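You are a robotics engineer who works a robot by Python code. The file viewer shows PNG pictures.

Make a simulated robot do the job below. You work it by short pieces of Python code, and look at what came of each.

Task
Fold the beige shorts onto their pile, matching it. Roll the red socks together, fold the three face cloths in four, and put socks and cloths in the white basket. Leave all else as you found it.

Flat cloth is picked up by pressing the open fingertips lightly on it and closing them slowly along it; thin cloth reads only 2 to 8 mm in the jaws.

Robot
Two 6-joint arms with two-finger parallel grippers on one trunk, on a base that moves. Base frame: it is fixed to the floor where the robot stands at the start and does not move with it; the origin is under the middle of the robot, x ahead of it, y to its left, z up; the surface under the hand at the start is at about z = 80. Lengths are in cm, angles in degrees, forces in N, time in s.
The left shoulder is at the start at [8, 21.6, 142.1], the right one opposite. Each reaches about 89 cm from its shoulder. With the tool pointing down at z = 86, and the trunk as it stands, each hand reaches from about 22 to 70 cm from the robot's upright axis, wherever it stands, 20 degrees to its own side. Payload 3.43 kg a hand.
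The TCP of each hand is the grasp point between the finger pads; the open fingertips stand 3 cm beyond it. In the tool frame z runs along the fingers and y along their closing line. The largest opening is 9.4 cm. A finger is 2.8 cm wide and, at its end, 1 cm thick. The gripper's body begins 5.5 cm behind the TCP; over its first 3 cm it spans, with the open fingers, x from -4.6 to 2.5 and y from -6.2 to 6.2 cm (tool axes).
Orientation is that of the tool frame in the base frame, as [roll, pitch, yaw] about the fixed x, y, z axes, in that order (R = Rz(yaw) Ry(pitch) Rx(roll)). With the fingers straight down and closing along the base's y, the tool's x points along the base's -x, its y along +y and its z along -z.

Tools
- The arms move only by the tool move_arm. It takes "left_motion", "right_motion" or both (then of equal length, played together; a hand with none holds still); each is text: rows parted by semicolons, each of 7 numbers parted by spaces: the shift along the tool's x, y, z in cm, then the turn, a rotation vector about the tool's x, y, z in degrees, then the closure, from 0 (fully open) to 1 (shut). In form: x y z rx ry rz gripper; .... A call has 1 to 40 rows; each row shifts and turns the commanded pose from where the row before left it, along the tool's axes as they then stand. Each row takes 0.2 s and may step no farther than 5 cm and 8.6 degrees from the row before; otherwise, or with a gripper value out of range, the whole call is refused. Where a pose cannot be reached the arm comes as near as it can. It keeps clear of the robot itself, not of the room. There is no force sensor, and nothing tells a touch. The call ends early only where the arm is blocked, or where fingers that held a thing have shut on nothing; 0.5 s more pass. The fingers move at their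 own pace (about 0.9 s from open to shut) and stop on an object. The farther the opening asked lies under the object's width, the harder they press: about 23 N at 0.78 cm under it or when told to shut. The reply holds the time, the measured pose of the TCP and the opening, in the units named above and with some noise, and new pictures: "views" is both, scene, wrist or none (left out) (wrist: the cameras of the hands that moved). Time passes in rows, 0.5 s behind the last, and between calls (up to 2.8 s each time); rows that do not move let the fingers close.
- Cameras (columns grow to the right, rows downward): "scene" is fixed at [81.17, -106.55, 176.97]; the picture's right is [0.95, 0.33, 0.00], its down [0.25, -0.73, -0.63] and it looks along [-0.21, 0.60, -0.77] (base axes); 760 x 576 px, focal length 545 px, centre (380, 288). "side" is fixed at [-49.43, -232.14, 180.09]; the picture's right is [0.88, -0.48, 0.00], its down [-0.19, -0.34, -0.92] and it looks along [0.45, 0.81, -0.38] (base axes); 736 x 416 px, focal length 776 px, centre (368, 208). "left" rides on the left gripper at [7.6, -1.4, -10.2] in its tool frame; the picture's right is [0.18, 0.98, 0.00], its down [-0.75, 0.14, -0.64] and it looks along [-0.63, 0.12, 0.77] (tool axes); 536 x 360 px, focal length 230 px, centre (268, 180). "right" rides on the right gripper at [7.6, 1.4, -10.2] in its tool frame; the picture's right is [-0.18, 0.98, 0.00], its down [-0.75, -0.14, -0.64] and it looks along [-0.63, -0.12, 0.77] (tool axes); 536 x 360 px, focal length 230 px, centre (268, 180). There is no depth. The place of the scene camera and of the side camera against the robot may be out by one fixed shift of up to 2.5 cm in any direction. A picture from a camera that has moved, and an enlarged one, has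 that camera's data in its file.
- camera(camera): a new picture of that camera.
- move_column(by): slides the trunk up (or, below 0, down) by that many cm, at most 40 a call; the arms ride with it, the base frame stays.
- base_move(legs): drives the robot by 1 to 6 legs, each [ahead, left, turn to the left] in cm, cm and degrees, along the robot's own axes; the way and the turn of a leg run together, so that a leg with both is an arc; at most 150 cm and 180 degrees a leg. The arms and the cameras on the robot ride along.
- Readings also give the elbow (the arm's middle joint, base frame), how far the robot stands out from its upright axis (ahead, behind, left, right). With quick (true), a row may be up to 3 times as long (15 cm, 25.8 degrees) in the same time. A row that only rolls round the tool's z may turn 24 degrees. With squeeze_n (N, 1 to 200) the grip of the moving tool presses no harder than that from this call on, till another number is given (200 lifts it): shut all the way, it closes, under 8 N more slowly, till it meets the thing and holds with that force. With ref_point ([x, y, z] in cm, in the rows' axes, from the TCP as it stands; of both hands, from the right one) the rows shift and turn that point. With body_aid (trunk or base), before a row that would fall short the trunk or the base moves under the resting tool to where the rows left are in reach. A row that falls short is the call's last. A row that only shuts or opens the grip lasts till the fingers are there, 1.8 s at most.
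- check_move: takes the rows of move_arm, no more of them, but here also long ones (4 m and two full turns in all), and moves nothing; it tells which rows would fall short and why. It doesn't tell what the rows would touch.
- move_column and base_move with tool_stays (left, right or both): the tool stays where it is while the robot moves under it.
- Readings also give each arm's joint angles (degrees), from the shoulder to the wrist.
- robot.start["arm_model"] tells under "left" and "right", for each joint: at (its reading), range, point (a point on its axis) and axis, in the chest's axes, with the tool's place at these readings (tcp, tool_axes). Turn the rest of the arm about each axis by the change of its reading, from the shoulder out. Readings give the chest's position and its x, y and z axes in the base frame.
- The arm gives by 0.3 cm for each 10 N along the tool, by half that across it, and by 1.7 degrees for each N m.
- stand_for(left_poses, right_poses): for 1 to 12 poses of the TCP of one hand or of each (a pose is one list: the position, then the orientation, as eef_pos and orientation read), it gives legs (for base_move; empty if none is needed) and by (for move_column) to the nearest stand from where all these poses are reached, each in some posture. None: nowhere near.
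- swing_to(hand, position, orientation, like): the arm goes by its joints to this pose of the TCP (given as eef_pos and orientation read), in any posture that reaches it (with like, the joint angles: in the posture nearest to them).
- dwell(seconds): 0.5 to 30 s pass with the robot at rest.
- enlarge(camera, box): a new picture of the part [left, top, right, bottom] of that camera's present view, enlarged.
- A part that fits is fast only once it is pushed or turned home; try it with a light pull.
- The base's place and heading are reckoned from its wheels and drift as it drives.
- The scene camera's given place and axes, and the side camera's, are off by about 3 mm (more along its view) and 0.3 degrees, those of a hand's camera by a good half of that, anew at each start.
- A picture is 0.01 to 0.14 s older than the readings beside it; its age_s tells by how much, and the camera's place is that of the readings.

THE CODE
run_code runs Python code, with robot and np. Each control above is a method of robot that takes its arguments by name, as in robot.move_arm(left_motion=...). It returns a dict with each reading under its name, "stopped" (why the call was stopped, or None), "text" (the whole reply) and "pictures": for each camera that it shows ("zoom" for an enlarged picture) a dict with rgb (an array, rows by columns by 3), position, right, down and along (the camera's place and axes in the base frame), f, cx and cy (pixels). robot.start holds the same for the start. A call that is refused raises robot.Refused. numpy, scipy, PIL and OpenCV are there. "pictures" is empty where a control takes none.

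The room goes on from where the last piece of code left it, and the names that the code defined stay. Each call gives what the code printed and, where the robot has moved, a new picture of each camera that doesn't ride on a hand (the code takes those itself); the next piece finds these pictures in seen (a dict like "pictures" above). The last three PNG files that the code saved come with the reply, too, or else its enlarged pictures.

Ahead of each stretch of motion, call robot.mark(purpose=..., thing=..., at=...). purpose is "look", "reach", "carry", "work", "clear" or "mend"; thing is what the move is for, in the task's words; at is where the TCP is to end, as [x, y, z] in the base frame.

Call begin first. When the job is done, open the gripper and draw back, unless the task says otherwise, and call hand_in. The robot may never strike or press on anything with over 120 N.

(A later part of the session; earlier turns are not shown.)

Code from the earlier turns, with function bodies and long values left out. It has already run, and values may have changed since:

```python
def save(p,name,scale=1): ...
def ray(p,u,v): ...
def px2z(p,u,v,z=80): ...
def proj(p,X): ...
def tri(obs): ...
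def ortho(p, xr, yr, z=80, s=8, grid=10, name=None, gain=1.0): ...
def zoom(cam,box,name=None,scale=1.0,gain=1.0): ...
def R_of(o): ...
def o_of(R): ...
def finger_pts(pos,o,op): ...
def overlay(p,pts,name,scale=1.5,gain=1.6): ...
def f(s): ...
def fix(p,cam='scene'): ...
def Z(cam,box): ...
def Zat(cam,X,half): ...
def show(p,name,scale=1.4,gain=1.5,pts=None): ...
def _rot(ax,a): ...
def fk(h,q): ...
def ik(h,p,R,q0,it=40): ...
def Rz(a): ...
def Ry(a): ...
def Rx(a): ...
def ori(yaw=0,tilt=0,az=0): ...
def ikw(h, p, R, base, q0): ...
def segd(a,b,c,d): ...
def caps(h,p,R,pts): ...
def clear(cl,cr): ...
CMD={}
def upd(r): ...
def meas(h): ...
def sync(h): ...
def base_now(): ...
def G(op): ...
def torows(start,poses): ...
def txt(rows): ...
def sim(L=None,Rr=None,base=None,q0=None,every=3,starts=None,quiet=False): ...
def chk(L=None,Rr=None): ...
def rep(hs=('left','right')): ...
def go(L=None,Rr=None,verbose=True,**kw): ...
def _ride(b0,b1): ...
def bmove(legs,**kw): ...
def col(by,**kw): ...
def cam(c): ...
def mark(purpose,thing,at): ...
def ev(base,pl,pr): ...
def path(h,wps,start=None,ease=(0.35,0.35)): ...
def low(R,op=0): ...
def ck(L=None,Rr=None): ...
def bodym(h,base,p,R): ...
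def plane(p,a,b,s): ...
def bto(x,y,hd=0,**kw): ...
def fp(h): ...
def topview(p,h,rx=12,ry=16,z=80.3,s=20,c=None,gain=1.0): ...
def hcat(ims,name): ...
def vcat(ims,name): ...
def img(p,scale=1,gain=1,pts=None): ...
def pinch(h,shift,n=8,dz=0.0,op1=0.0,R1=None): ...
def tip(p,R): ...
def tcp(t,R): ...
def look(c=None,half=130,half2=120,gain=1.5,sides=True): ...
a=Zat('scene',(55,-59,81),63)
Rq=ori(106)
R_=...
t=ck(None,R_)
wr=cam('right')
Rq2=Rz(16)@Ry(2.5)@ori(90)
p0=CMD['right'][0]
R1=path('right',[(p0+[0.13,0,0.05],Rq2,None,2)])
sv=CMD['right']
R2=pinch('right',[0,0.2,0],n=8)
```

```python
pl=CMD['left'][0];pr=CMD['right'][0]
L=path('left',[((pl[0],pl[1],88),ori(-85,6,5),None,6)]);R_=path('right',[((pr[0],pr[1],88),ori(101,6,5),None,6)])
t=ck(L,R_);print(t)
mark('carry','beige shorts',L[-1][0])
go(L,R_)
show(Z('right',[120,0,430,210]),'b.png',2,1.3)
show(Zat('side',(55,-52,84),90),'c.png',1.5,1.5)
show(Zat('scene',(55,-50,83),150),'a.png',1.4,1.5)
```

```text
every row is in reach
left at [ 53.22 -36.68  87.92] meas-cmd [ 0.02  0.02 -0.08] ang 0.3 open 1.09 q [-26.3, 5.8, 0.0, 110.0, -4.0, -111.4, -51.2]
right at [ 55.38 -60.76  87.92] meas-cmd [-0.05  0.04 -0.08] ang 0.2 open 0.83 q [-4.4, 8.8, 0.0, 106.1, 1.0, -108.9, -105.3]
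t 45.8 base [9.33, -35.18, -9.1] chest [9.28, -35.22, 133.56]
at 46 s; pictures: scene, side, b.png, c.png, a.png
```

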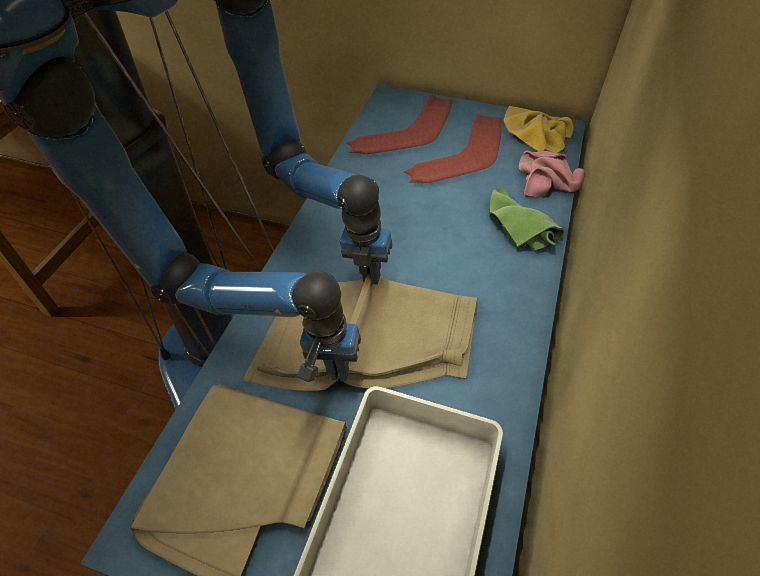

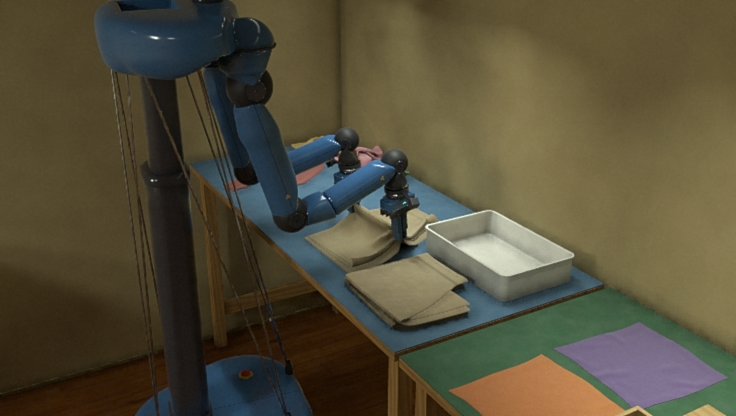

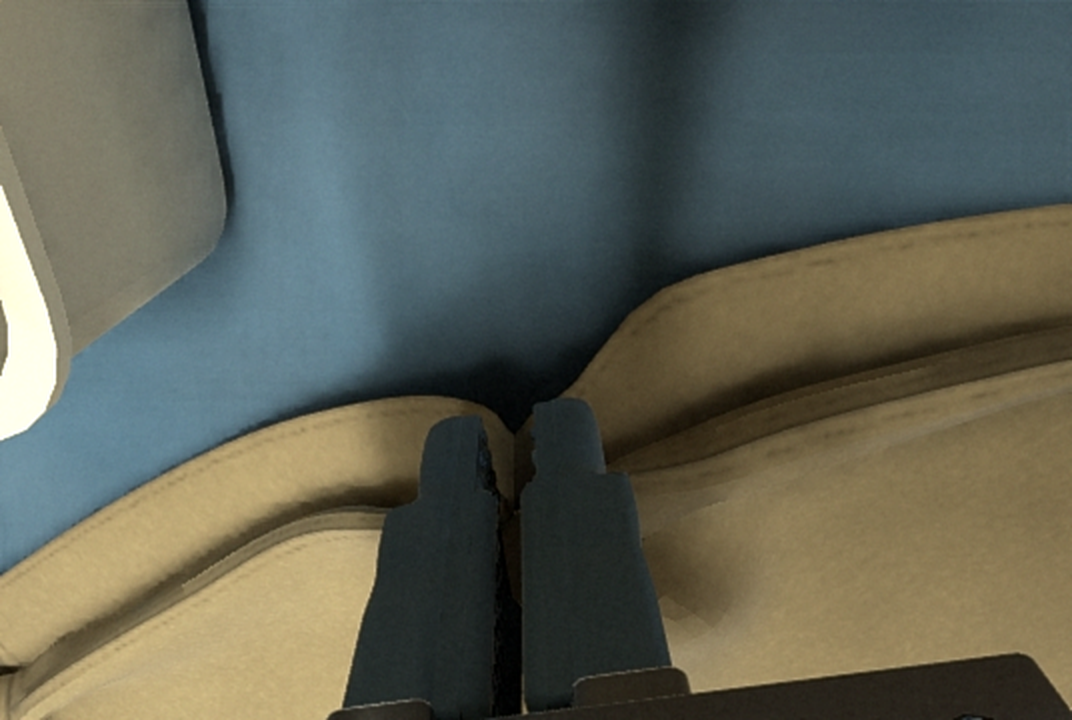

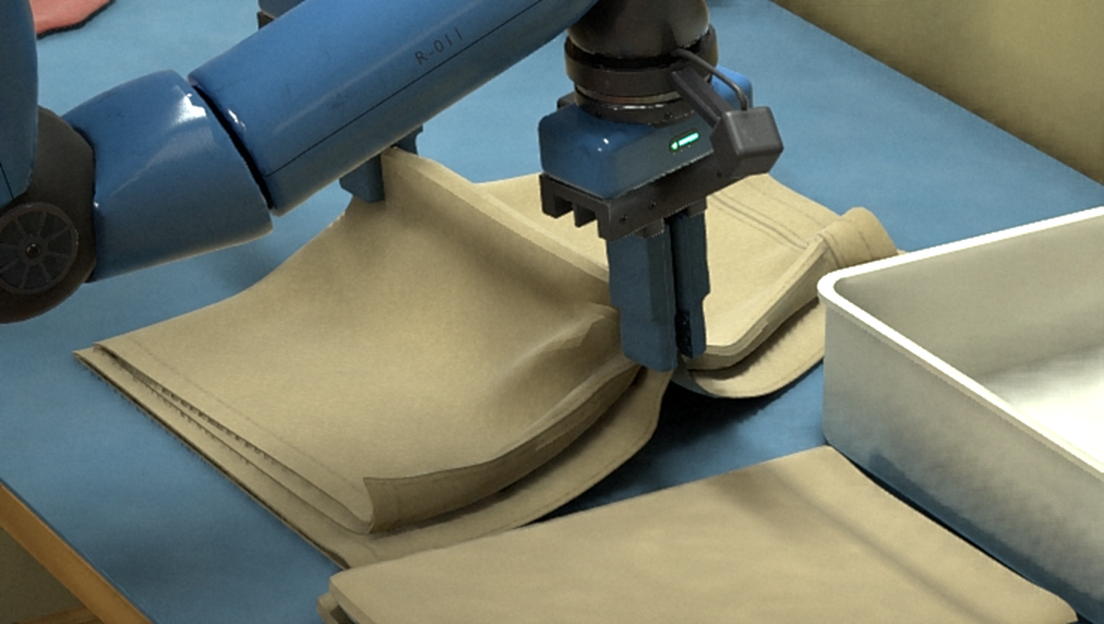

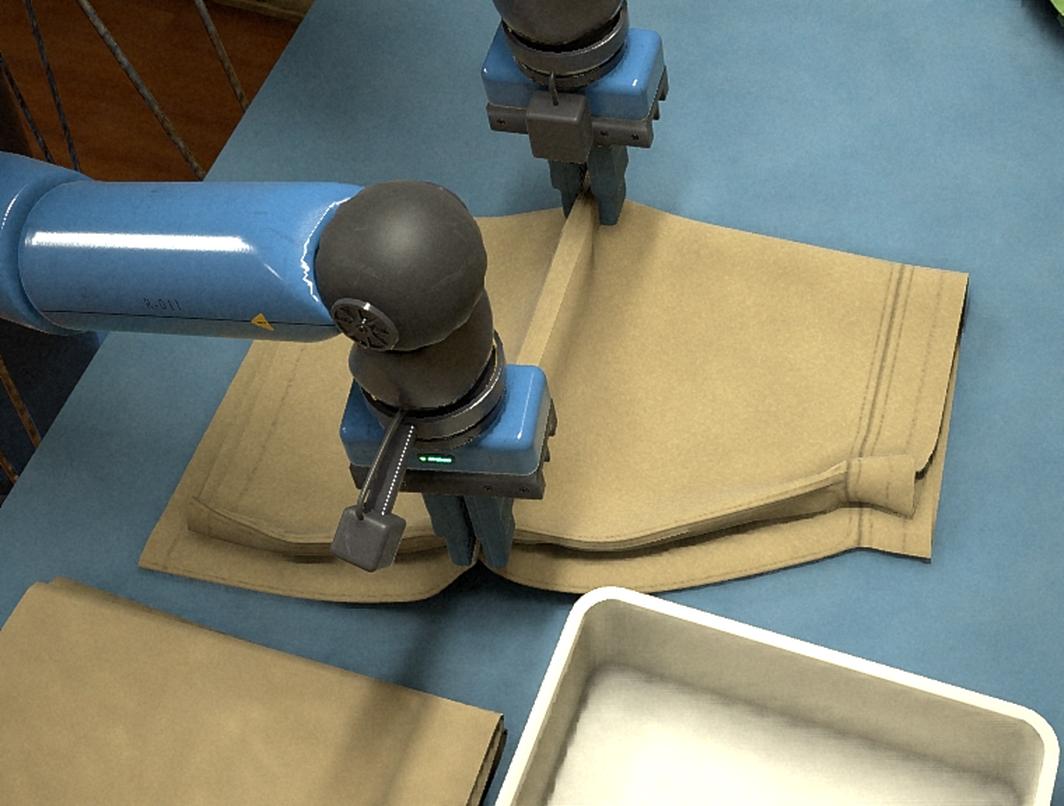

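```python
def pair(c,yaw,tilt,half=12.1,dzl=0,dy_yaw=3):
    """tip centre c, cloth yaw, forward tilt -> TCP poses of left and right"""
    e=Rz(yaw)@np.array([0,1.,0]);out=[]
    for s,y in((1,-90),(-1,90+dy_yaw)):
        R=Rz(yaw)@ori(y,tilt,0);out.append((tcp(np.array(c,float)+s*half*e+[0,0,dzl*(s>0)],R),R))
    return out
def path2(wps,starts=None,**kw):
    starts=starts or CMD
    return (path('left',[(*w[0][0],w[1],w[2]) for w in wps],starts['left'],**kw),path('right',[(*w[0][1],w[1],w[2]) for w in wps],starts['right'],**kw))
b=base_now()
for dz in(0,8):
    print('dz',dz)
    st={h:(CMD[h][0]+[0,0,dz],CMD[h][1],1) for h in CMD};b1=(*b[:3],b[3]+dz)
    L,R_=path2([(pair((55,-48.7,98+dz/2),5,28),None,6),(pair((55,-48.7,110),5,48),None,6)],st)
    q1=sim(L,R_,b1,None,6,st)
    for b2 in[(-4,-68,-13,b1[3]),(-4,-76,-2,b1[3])]:
        P=pair((58,-83.5,110),1,48);st2={'left':(*P[0],1),'right':(*P[1],1)}
        L2,R2=path2([(pair((60,-83.5,108),1,48),None,2),(pair((50,-83.5,96),1,48),None,6),(pair((36,-83.5,85),1,60),None,8)],st2)
        sim(L2,R2,b2,q1,5,st2)
```

```text
dz 0
 0 |l p[53, -37, 89] q[-28, 5, 113, -7, -111, -51] ez98 dq3 |r p[55, -61, 89] q[-4, 7, 110, 2, -108, -105] ez98 dq4 clr14
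 4 |l p[53, -37, 98] q[-34, 5, 128, -20, -115, -53] ez98 dq4 ERR0.4 |r p[55, -61, 98] q[-2, 6, 128, 5, -110, -102] ez98 dq4 clr14
 5 |l p[53, -37, 101] q[-36, 6, 131, -24, -115, -55] ez98 dq4 ERR1.0 |r p[55, -61, 101] q[-2, 6, 132, 6, -110, -102] ez98 dq4 clr14
 6 |l p[52, -37, 103] q[-38, 7, 134, -27, -115, -56] ez98 dq4 ERR1.6 |r p[55, -61, 103] q[-1, 6, 135, 7, -110, -101] ez98 dq3 clr14
 7 |l p[52, -37, 105] q[-39, 8, 136, -31, -115, -58] ez98 dq4 ERR2.3 |r p[54, -61, 105] q[-1, 7, 138, 8, -111, -101] ez98 dq3 clr14
 8 |l p[52, -37, 107] q[-41, 10, 139, -35, -115, -60] ez98 dq4 ERR2.8 |r p[54, -61, 107] q[0, 8, 141, 9, -112, -101] ez98 dq3 clr14
 9 |l p[52, -37, 109] q[-43, 11, 140, -39, -115, -63] ez99 dq4 ERR2.9 |r p[54, -61, 109] q[0, 9, 144, 10, -112, -100] ez98 dq3 clr14
10 |l p[52, -37, 111] q[-45, 12, 142, -43, -115, -64] ez99 dq4 ERR2.3 |r p[54, -61, 111] q[1, 9, 146, 11, -111, -100] ez98 dq2 clr14
11 |l p[52, -37, 112] q[-46, 11, 143, -46, -115, -65] ez99 dq3 ERR0.8 |r p[54, -61, 112] q[1, 8, 147, 12, -108, -100] ez98 dq2 ERR0.5 clr14
left rows 12 max step 2.5 cm 3.7 deg; right rows 12 max step 2.5 cm 3.7 deg; worst ik 2.90, min clearance 13.5
 0 |l p[57, -71, 111] q[-22, 24, 119, -26, -100, -69] ez102 dq24 |r p[57, -96, 111] q[-6, 27, 113, 6, -92, -98] ez103 dq34 clr14
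 5 |l p[52, -71, 102] q[-26, 9, 121, -29, -90, -60] ez98 dq4 |r p[52, -96, 102] q[-5, 12, 117, 7, -81, -100] ez99 dq5 clr14
10 |l p[41, -71, 93] q[-41, -10, 121, -42, -78, -39] ez97 dq6 |r p[42, -96, 93] q[-2, -12, 123, 11, -59, -106] ez97 dq6 clr13
15 |l p[33, -71, 86] q[-60, -18, 113, -58, -79, -12] ez98 dq4 |r p[34, -96, 86] q[4, -29, 119, 27, -35, -125] ez100 dq5 clr13
left rows 16 max step 3.1 cm 1.5 deg; right rows 16 max step 3.1 cm 1.5 deg; worst ik 0.01, min clearance 12.7
 0 |l p[57, -71, 111] q[-23, 24, 118, -19, -97, -75] ez102 dq27 |r p[57, -96, 111] q[-5, 22, 122, -1, -96, -92] ez101 dq25 clr14
 5 |l p[52, -71, 102] q[-26, 9, 121, -21, -86, -68] ez98 dq5 |r p[52, -96, 102] q[-5, 6, 125, -2, -83, -91] ez98 dq5 clr14
10 |l p[41, -71, 93] q[-38, -13, 124, -33, -70, -49] ez97 dq5 |r p[42, -96, 93] q[-7, -20, 129, -4, -57, -89] ez98 dq7 clr14
15 |l p[33, -71, 86] q[-56, -25, 117, -55, -65, -19] ez99 dq5 |r p[34, -96, 86] q[-10, -37, 123, -14, -28, -77] ez102 dq4 clr14
left rows 16 max step 3.1 cm 1.5 deg; right rows 16 max step 3.1 cm 1.5 deg; worst ik 0.00, min clearance 13.8
dz 8
 0 |l p[53, -37, 97] q[-28, 4, 113, -7, -110, -51] ez106 dq3 |r p[55, -61, 97] q[-4, 7, 109, 2, -107, -105] ez106 dq3 clr14
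 6 |l p[52, -37, 106] q[-38, 1, 130, -25, -109, -51] ez105 dq3 |r p[55, -61, 106] q[-1, 1, 131, 7, -101, -103] ez105 dq3 clr13
11 |l p[52, -37, 112] q[-46, 0, 137, -41, -103, -52] ez105 dq3 |r p[54, -61, 112] q[1, -5, 141, 11, -90, -103] ez105 dq4 clr13
left rows 12 max step 1.7 cm 3.7 deg; right rows 12 max step 1.8 cm 3.7 deg; worst ik 0.00, min clearance 13.3
 0 |l p[57, -71, 111] q[-22, 15, 114, -26, -88, -63] ez108 dq24 |r p[57, -96, 111] q[-6, 20, 108, 6, -80, -99] ez109 dq34 clr14
 5 |l p[52, -71, 102] q[-26, 3, 112, -30, -77, -53] ez106 dq4 |r p[52, -96, 102] q[-5, 7, 108, 7, -67, -102] ez106 dq4 clr14
10 |l p[41, -71, 93] q[-41, -12, 108, -45, -68, -28] ez105 dq7 |r p[42, -96, 93] q[-2, -13, 110, 13, -45, -110] ez105 dq6 clr13
15 |l p[33, -71, 86] q[-60, -16, 97, -61, -72, 1] ez106 dq4 |r p[34, -96, 86] q[4, -26, 103, 41, -24, -141] ez107 dq8 clr13
left rows 16 max step 3.1 cm 1.5 deg; right rows 16 max step 3.1 cm 1.5 deg; worst ik 0.01, min clearance 12.8
 0 |l p[57, -71, 111] q[-23, 16, 113, -19, -85, -70] ez108 dq23 |r p[57, -96, 111] q[-5, 14, 117, -1, -82, -92] ez107 dq24 clr14
 5 |l p[52, -71, 102] q[-26, 3, 112, -22, -72, -62] ez106 dq4 |r p[52, -96, 102] q[-5, 0, 116, -2, -68, -91] ez105 dq5 clr14
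10 |l p[41, -71, 93] q[-38, -14, 110, -38, -58, -40] ez106 dq7 |r p[42, -96, 93] q[-7, -21, 115, -5, -42, -87] ez106 dq6 clr14
15 |l p[33, -71, 86] q[-56, -22, 101, -62, -57, -6] ez107 dq5 |r p[34, -96, 86] q[-10, -33, 107, -25, -15, -65] ez109 dq8 clr14
left rows 16 max step 3.1 cm 1.5 deg; right rows 16 max step 3.1 cm 1.5 deg; worst ik 0.01, min clearance 13.8
at 46 s; pictures: none, as the robot has not moved
```

```python
mark('carry','beige shorts',[52,-37,113])
col(8)
L,R_=path2([(pair((54.8,-48.7,102),5,28),None,6),(pair((54.5,-48.7,111),5,46),None,7)])
sim(L,R_,quiet=True);t=ck(L,R_);print(t)
if 'every row' in t:
    go(L,R_)
    look((55,-48,98),200,130);
```

```text
left at [ 53.15 -36.75  95.88] meas-cmd [0. 0. 0.] ang 0.0 open 1.09 q [-26.4, 5.7, 0.0, 109.9, -4.0, -111.2, -51.1]
right at [ 55.39 -60.79  95.84] meas-cmd [0. 0. 0.] ang 0.0 open 0.84 q [-4.4, 8.8, 0.0, 105.9, 1.0, -108.7, -105.4]
t 47.4 base [9.33, -35.18, -9.1] chest [9.29, -35.23, 141.59]
left rows 13 max step 1.8 cm 3.7 deg; right rows 13 max step 1.8 cm 3.7 deg; worst ik 0.00, min clearance 13.4
every row is in reach
left at [ 51.24 -36.75 113.2 ] meas-cmd [-0.06  0.08  0.12] ang 0.4 open 1.05 q [-46.0, 1.4, 0.0, 138.6, -40.9, -107.2, -54.3]
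right at [ 53.38 -60.98 113.14] meas-cmd [-0.02 -0.04  0.06] ang 0.2 open 0.76 q [1.1, -2.2, 0.0, 142.8, 10.6, -95.5, -102.5]
t 50.7 base [9.33, -35.18, -9.1] chest [9.25, -35.2, 141.59]
at 52 s; pictures: scene, side, a.png, b.png
```

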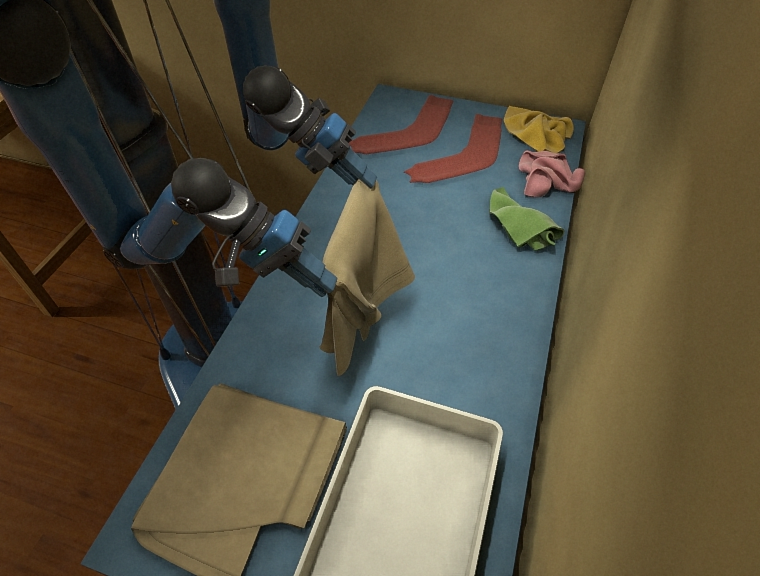

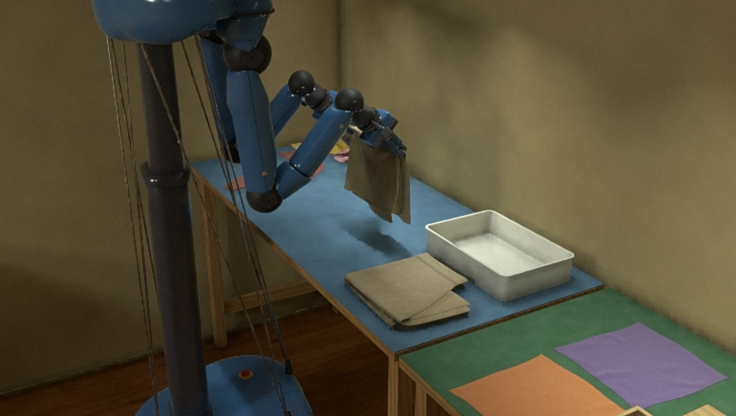

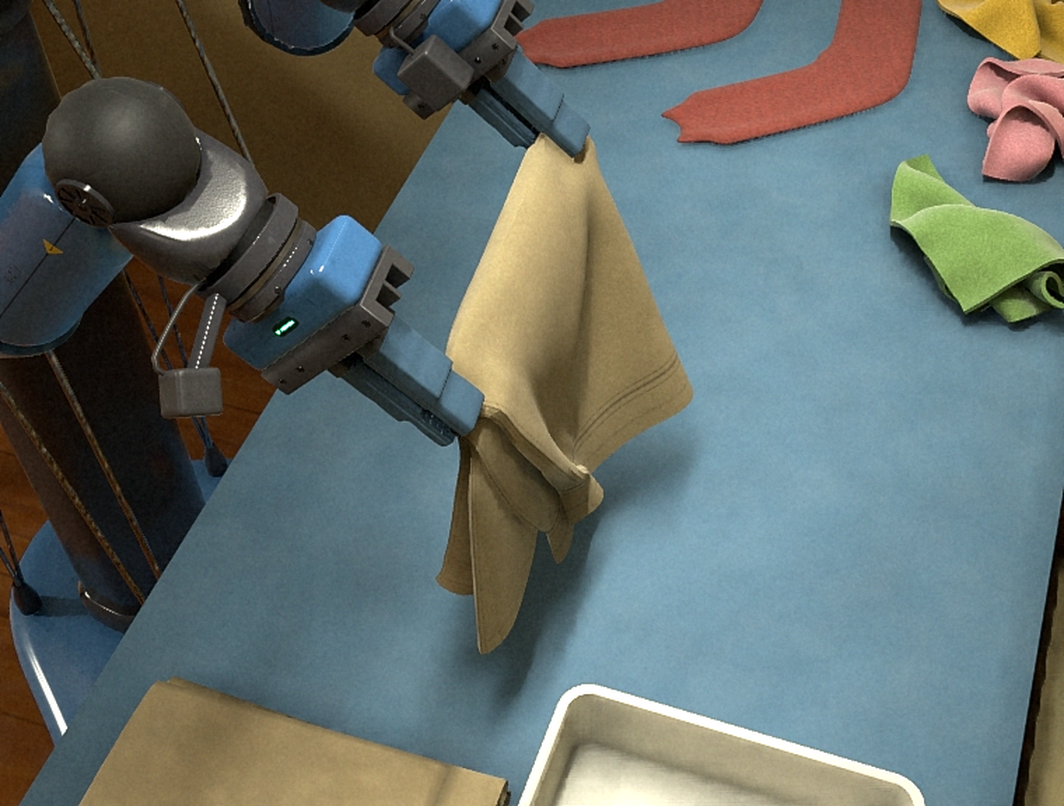

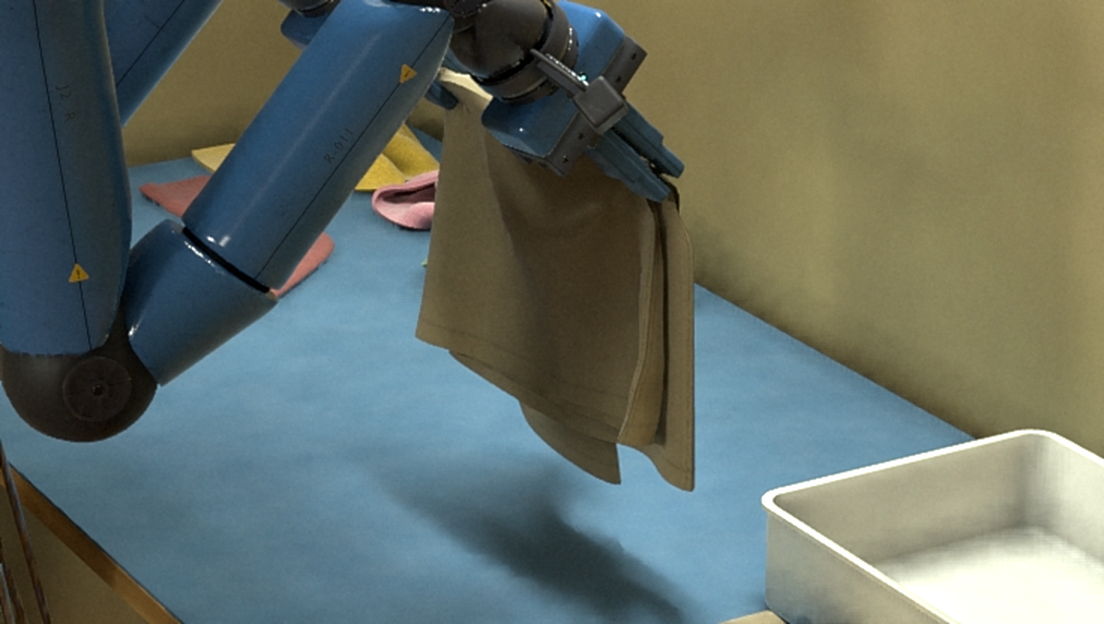

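```python
a=Zat('scene',(55,-48,98),200);b=Zat('side',(55,-48,98),130)
for nm,A,B in[('p1',(560,562),(620,483)),('p2',(485,655),(693,490)),('p3',(438,582),(620,443))]:
    print(nm,tri([(a,A[0]/1.4,A[1]/1.4),(b,B[0]/1.5,B[1]/1.5)]))
print('waistL',px2z(a,692/1.4,400/1.4,87),px2z(a,692/1.4,400/1.4,89))
wl=cam('left');wr=cam('right')
hcat([img(wl,1.3),img(wr,1.3,1.3)],'c.png')
```

```text
p1 (array([ 58.19929506, -52.20468623,  86.09783124]), [np.float64(0.14791709586448118), np.float64(0.14791709586448834)])
p2 (array([ 57.05681514, -63.51621556,  90.21442617]), [np.float64(0.08639626843968615), np.float64(0.08639626843966797)])
p3 (array([ 52.86609262, -61.03316064,  93.52197897]), [np.float64(0.11869344506451517), np.float64(0.11869344506452187)])
waistL [ 63.20102297 -34.87624971  87.        ] [ 63.59201466 -36.52663351  89.        ]
at 53 s; pictures: c.png
```

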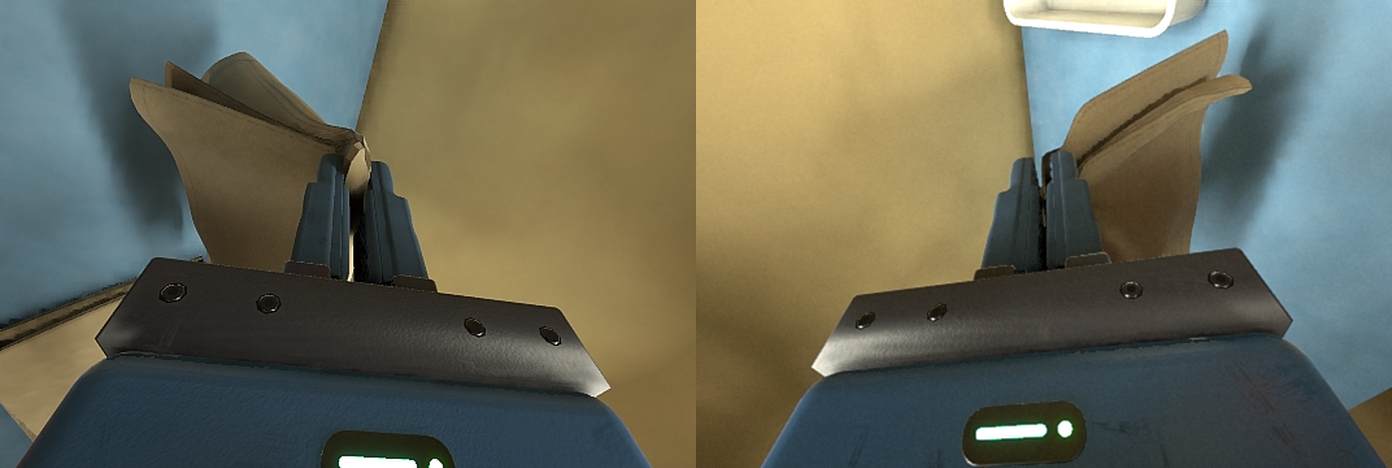

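```python
mark('carry','beige shorts',[36,-71,113])
bto(-7,-66.5,-13)
print(tip(*meas('left')),tip(*meas('right')))
a=Zat('scene',(45,-83,100),250);b=Zat('side',(45,-83,97),150)
show(a,'a.png',1.4,1.5,np.vstack([fp('left'),fp('right')]));show(b,'b.png',1.5,1.5,np.vstack([fp('left'),fp('right')]))
```

```text
left at [ 34.62 -71.82 113.17] meas-cmd [0. 0. 0.] ang 0.0 open 1.05 q [-46.1, 1.4, 0.0, 138.5, -40.9, -107.2, -54.3]
right at [ 35.05 -96.1  113.14] meas-cmd [0. 0. 0.] ang 0.0 open 0.76 q [1.0, -2.2, 0.0, 142.8, 10.6, -95.6, -102.5]
t 56.7 base [-7.1, -67.29, -12.9] chest [-7.12, -67.26, 141.59]
[ 36.78511909 -71.79354676 111.09357048] [ 37.20208619 -96.07512932 111.0500463 ]
at 57 s; pictures: scene, side, a.png, b.png
```

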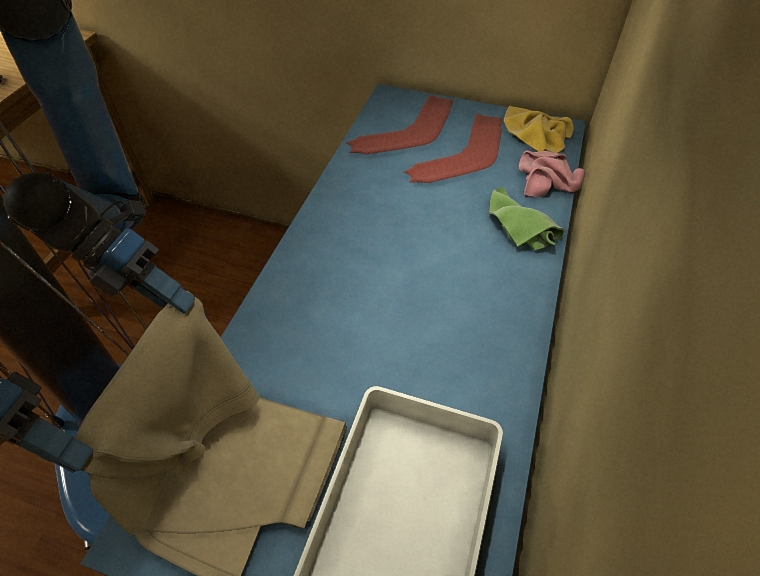

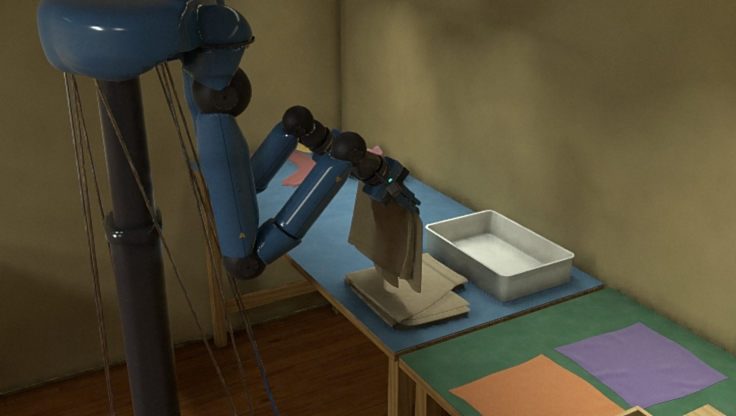

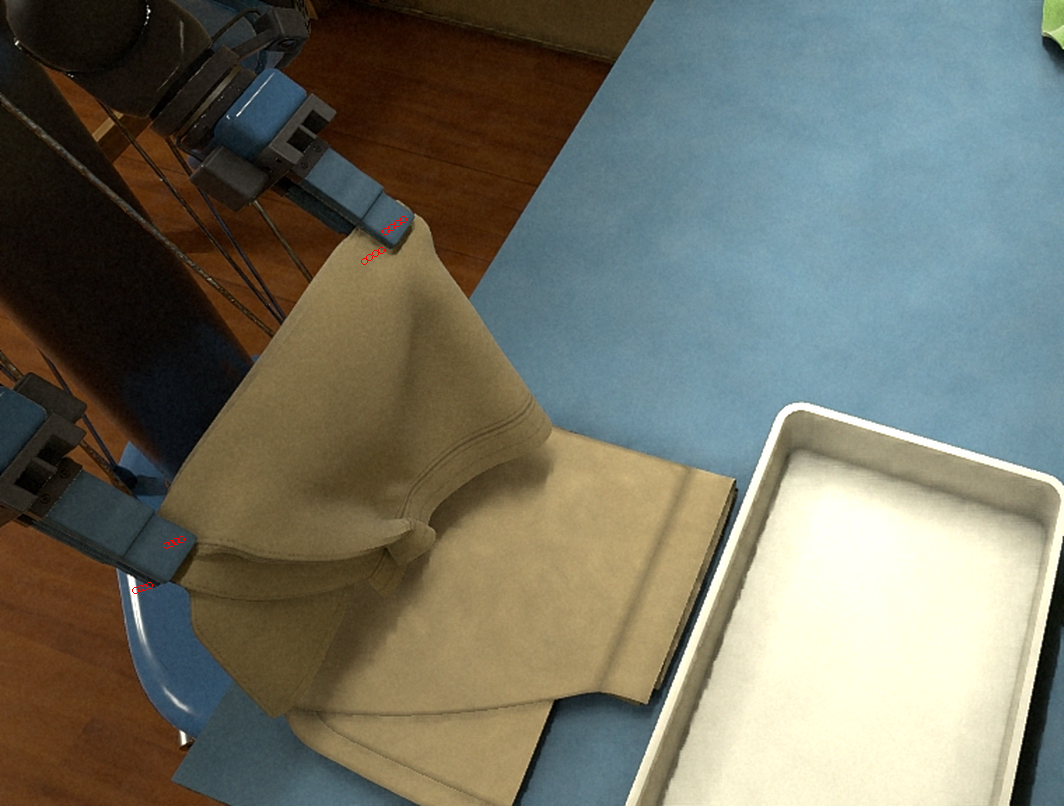

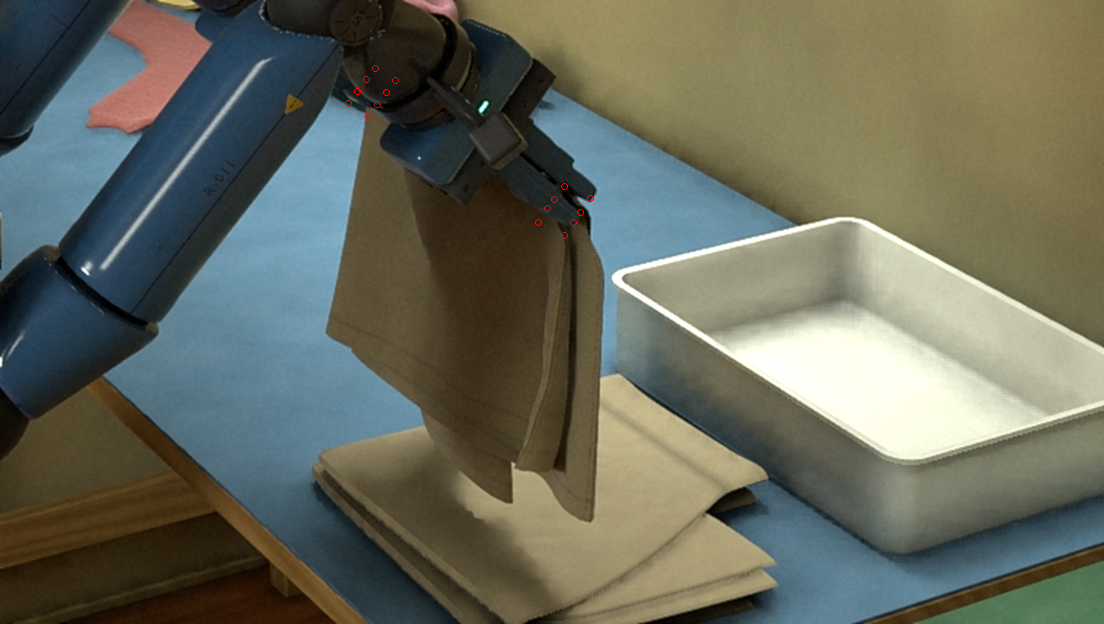

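```python
yc=-84.0
L,R_=path2([(pair((50,yc,110.3),1,42),None,5),(pair((58.3,yc,109.2),1,40),None,5),(pair((57.3,yc,106.8),1,40),None,3),(pair((54,yc,102.8),1,41),None,3),
            (pair((48.5,yc,96.8),1,44),None,4),(pair((42,yc,90),1,49),None,5),(pair((38,yc,86.5),1,52),None,4)])
sim(L,R_,every=5);t=ck(L,R_);print(t)
if 'every row' in t:
    mark('carry','beige shorts',L[-1][0])
    go(L,R_)
    a,b=look((47,-83,85),170,100);
    ortho(a,(22,70),(-105,-60),84.3,16,5,'o2.png',1.6)
```

```text
0 |l p[36, -72, 113] q[-43, 3, 137, -38, -107, -56] ez106 dq3 |r p[37, -96, 113] q[0, 1, 140, 10, -96, -102] ez105 dq3 clr14
 5 |l p[50, -72, 112] q[-25, 17, 118, -25, -99, -63] ez108 dq4 |r p[50, -96, 112] q[-4, 20, 113, 6, -92, -100] ez109 dq5 clr14
10 |l p[56, -72, 111] q[-20, 23, 106, -21, -94, -64] ez110 dq1 |r p[56, -96, 111] q[-6, 27, 98, 5, -86, -100] ez111 dq1 clr14
15 |l p[52, -72, 105] q[-23, 13, 109, -23, -87, -59] ez107 dq3 |r p[52, -96, 105] q[-5, 17, 103, 6, -79, -101] ez108 dq3 clr14
20 |l p[45, -72, 97] q[-31, -1, 109, -31, -76, -46] ez105 dq3 |r p[45, -96, 97] q[-3, 1, 108, 9, -64, -105] ez105 dq4 clr13
25 |l p[38, -72, 91] q[-42, -10, 104, -43, -68, -27] ez105 dq4 |r p[39, -96, 91] q[0, -12, 106, 15, -46, -113] ez105 dq3 clr13
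28 |l p[35, -72, 88] q[-47, -12, 101, -49, -67, -18] ez105 dq2 |r p[36, -96, 88] q[2, -17, 105, 20, -39, -119] ez106 dq2 clr13
left rows 29 max step 3.2 cm 1.0 deg; right rows 29 max step 3.2 cm 1.0 deg; worst ik 0.01, min clearance 12.9
every row is in reach
left at [ 35.45 -71.9   88.35] meas-cmd [0.02 0.04 0.  ] ang 0.2 open 1.04 q [-47.4, -11.9, 0.0, 100.5, -49.0, -67.0, -17.1]
right at [ 35.84 -96.1   88.35] meas-cmd [-0.01  0.04  0.  ] ang 0.2 open 0.76 q [1.9, -16.6, 0.0, 104.6, 20.3, -38.8, -119.3]
t 65.4 base [-7.09, -67.28, -12.9] chest [-7.12, -67.14, 141.6]
at 65 s; pictures: scene, side, a.png, b.png, o2.png
```

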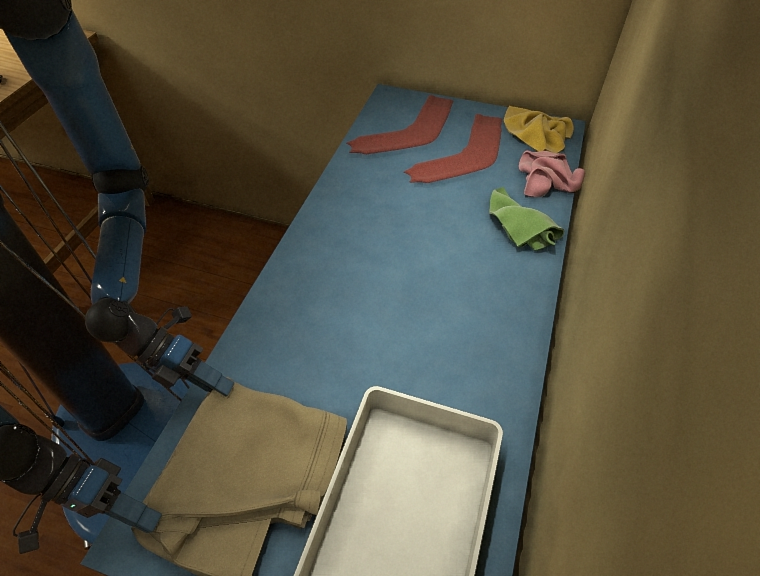

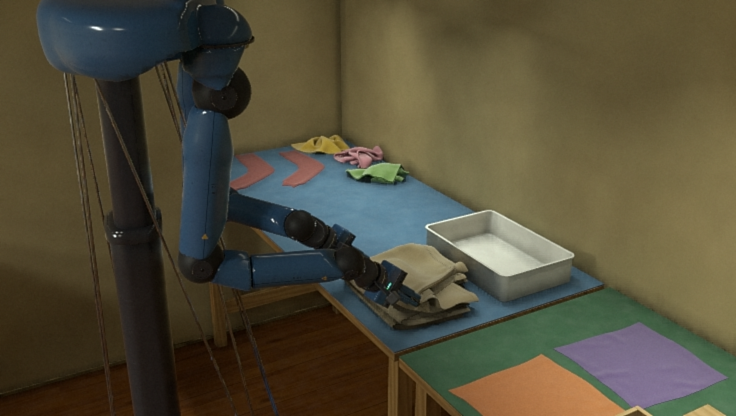

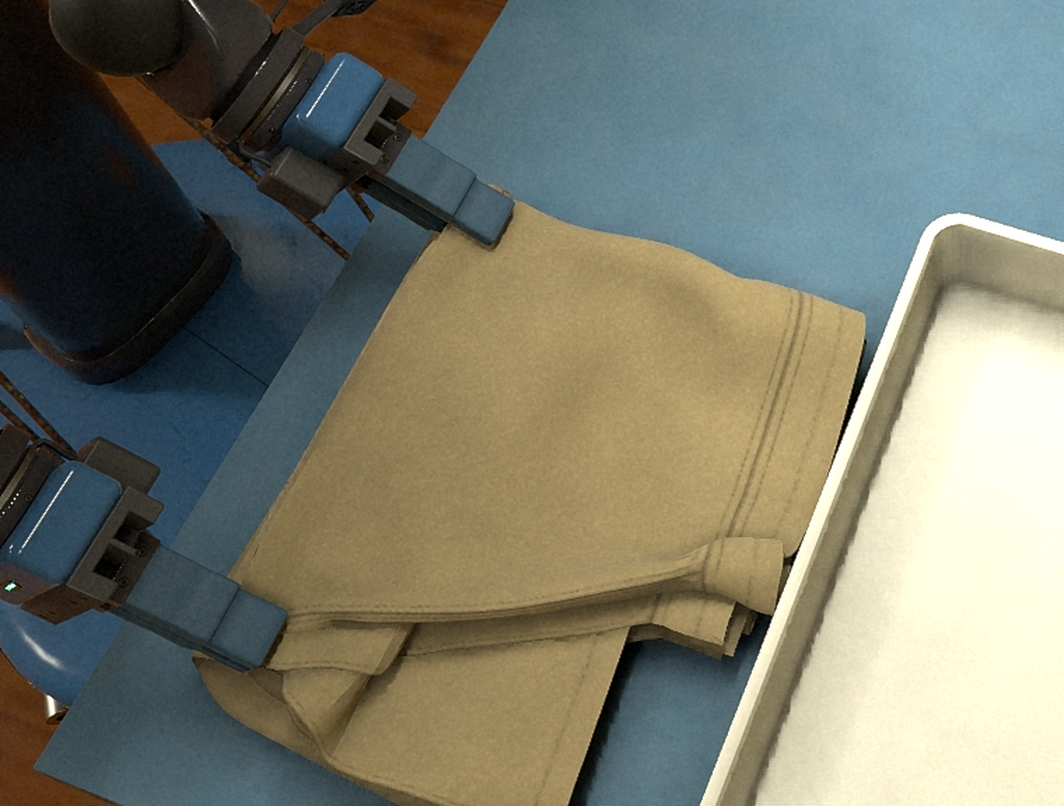

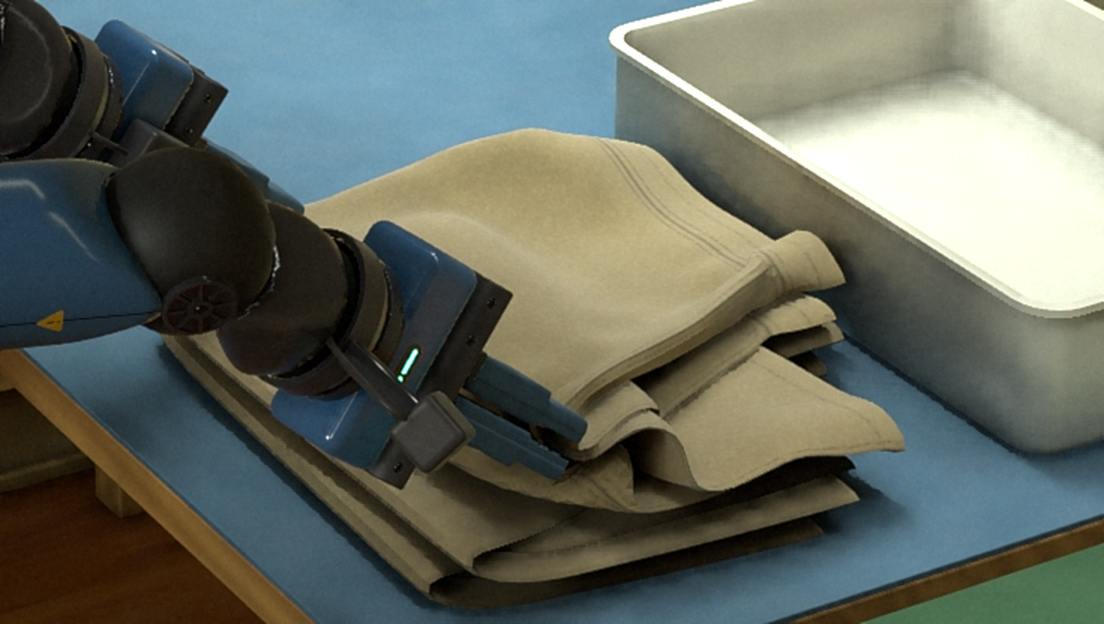

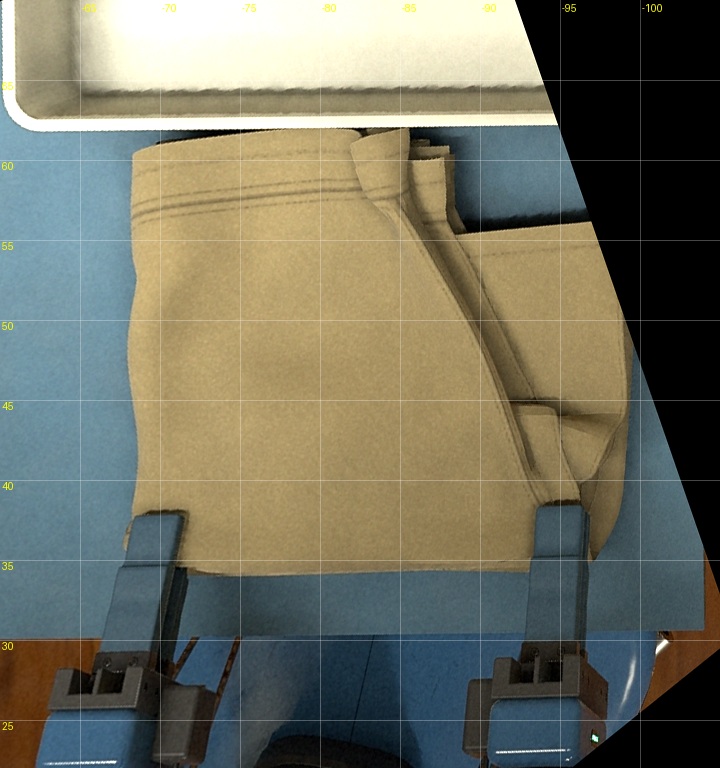

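```python
P=pair((35.0,yc-0.2,84.9),-0.3,56)
L,R_=path2([(P,None,6)])
t=ck(L,R_);print(t)
if 'every row' in t:
    go(L,R_)
    wl=cam('left');wr=cam('right')
    hcat([img(wl,1.3),img(wr,1.3,1.3)],'a.png')
    a=Zat('scene',(47,-83,85),170);b=Zat('side',(47,-83,85),90);show(b,'b.png',1.5)
    ortho(a,(22,70),(-105,-60),84.3,16,5,'o2.png',1.6)
```

```text
every row is in reach
left at [ 32.61 -72.05  86.64] meas-cmd [0.03 0.04 0.06] ang 0.1 open 1.04 q [-54.2, -13.8, 0.0, 97.0, -56.1, -67.2, -7.2]
right at [ 32.46 -96.2   86.59] meas-cmd [0.01 0.09 0.01] ang 0.3 open 0.76 q [4.0, -22.1, 0.0, 103.3, 28.7, -29.6, -128.3]
t 67.0 base [-7.09, -67.28, -12.9] chest [-7.11, -67.15, 141.6]
at 67 s; pictures: scene, side, a.png, b.png, o2.png
```

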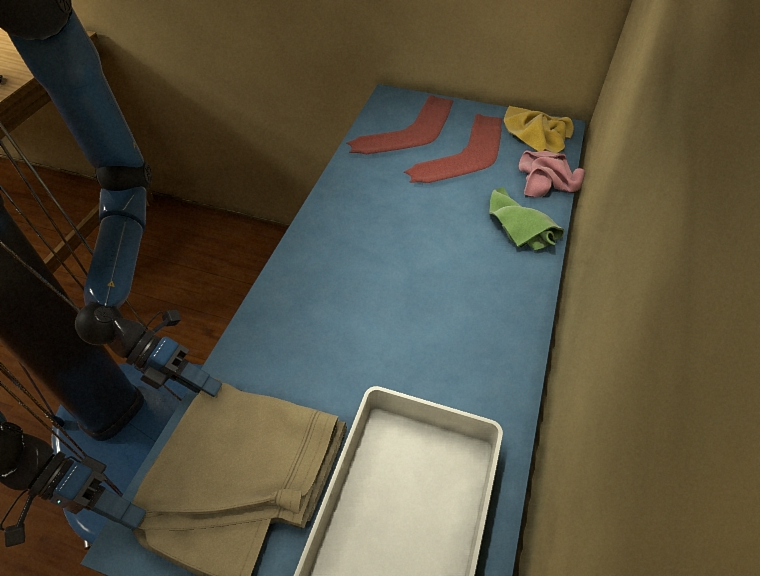

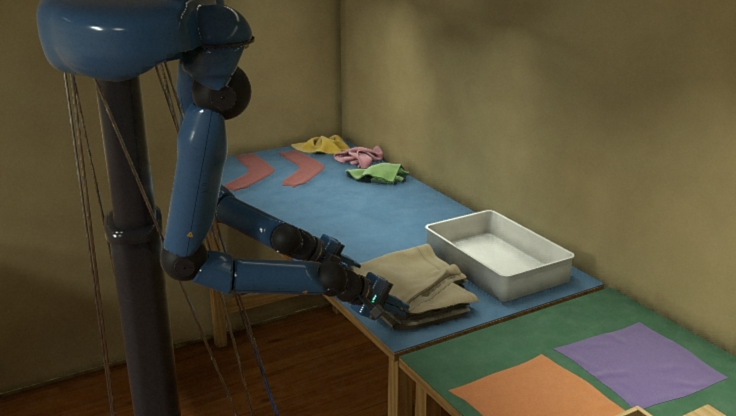

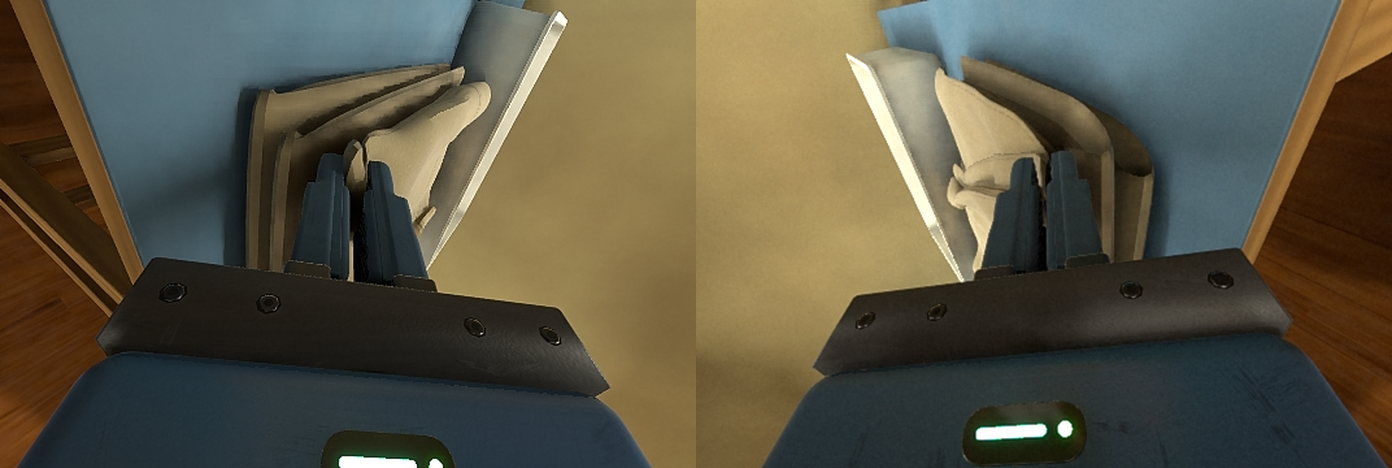

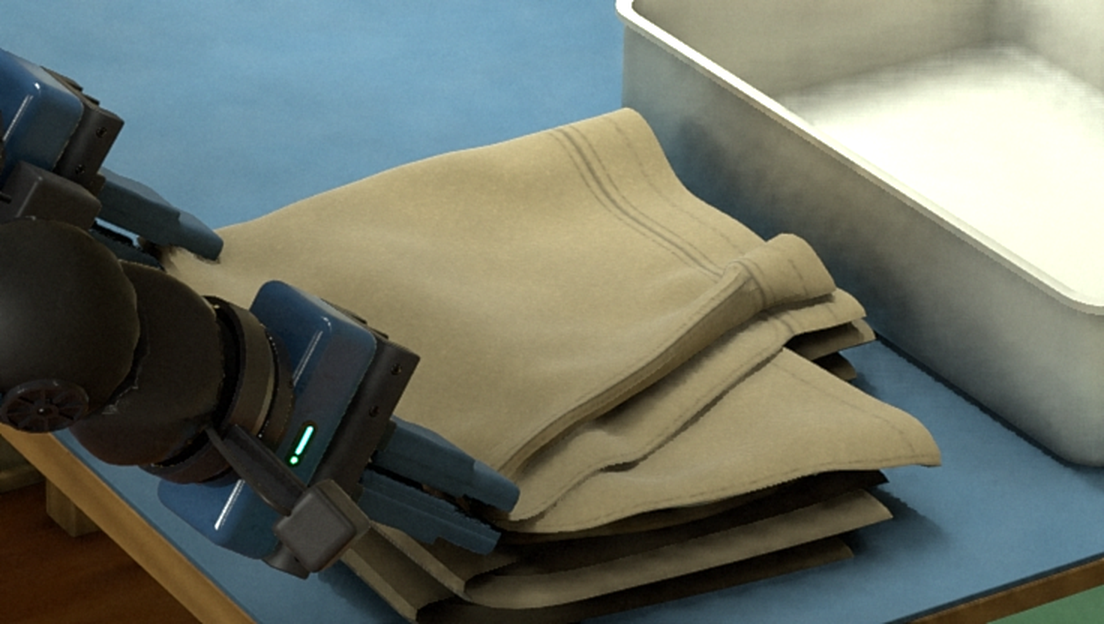

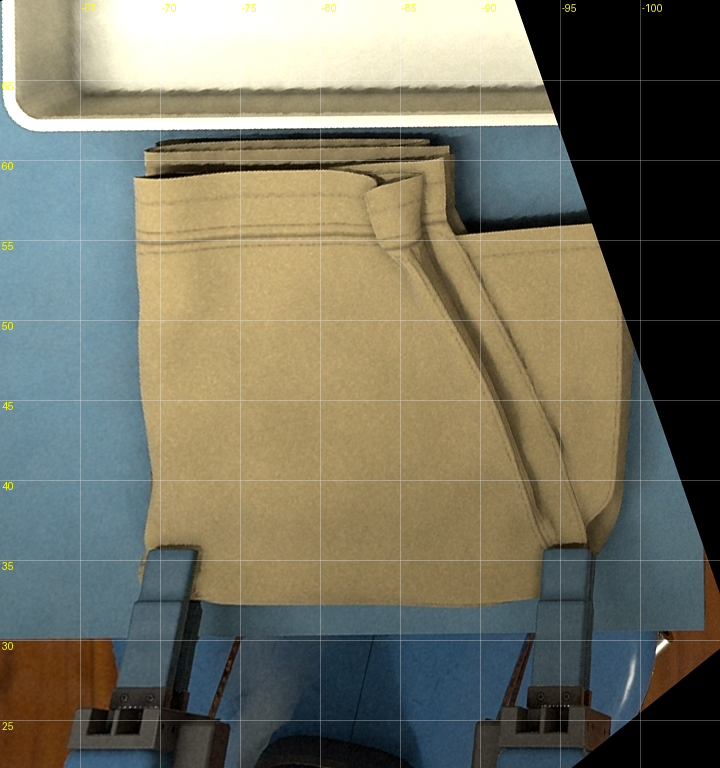

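```python
L,R_=path2([(pair((35.4,yc-0.2,85.4),-0.3,56),G(2.8),3),(pair((33.5,yc-0.2,85.4),-0.3,52),G(3.2),3),(pair((31.0,yc-0.2,86.0),-0.3,44),G(3.5),3),(pair((30.5,yc-0.2,91),-0.3,35),G(4),4)])
sim(L,R_,every=6);t=ck(L,R_);print(t)
if 'every row' in t:
    mark('clear','beige shorts',L[-1][0])
    go(L,R_)
    wl=cam('left');wr=cam('right')
    hcat([img(wl,1.3),img(wr,1.3,1.3)],'a.png')
    a=Zat('scene',(47,-83,85),170);b=Zat('side',(47,-83,85),90);show(b,'b.png',1.5)
    ortho(a,(22,70),(-105,-60),85,16,5,'o2.png',1.6)
```

```text
0 |l p[33, -72, 87] q[-54, -14, 97, -56, -67, -8] ez106 dq0 |r p[33, -96, 87] q[4, -22, 103, 29, -30, -129] ez107 dq1 clr13
 6 |l p[30, -72, 87] q[-56, -15, 103, -48, -73, -13] ez106 dq3 |r p[30, -96, 87] q[5, -24, 109, 22, -39, -122] ez107 dq4 clr13
12 |l p[29, -72, 93] q[-51, -14, 119, -31, -88, -30] ez106 dq3 |r p[29, -96, 93] q[3, -21, 125, 10, -70, -110] ez106 dq5 clr13
left rows 13 max step 1.6 cm 2.7 deg; right rows 13 max step 1.6 cm 2.7 deg; worst ik 0.00, min clearance 12.7
every row is in reach
left at [ 28.79 -71.96  93.43] meas-cmd [-0.05  0.13 -0.03] ang 0.3 open 4.05 q [-51.3, -14.0, 0.0, 119.0, -31.0, -88.0, -29.7]
right at [ 28.72 -96.18  93.45] meas-cmd [ 0.    0.11 -0.01] ang 0.2 open 4.05 q [3.2, -21.3, 0.0, 124.6, 9.8, -69.6, -109.6]
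t 70.2 base [-7.09, -67.28, -12.9] chest [-7.13, -67.13, 141.59]
at 70 s; pictures: scene, side, a.png, b.png, o2.png
```

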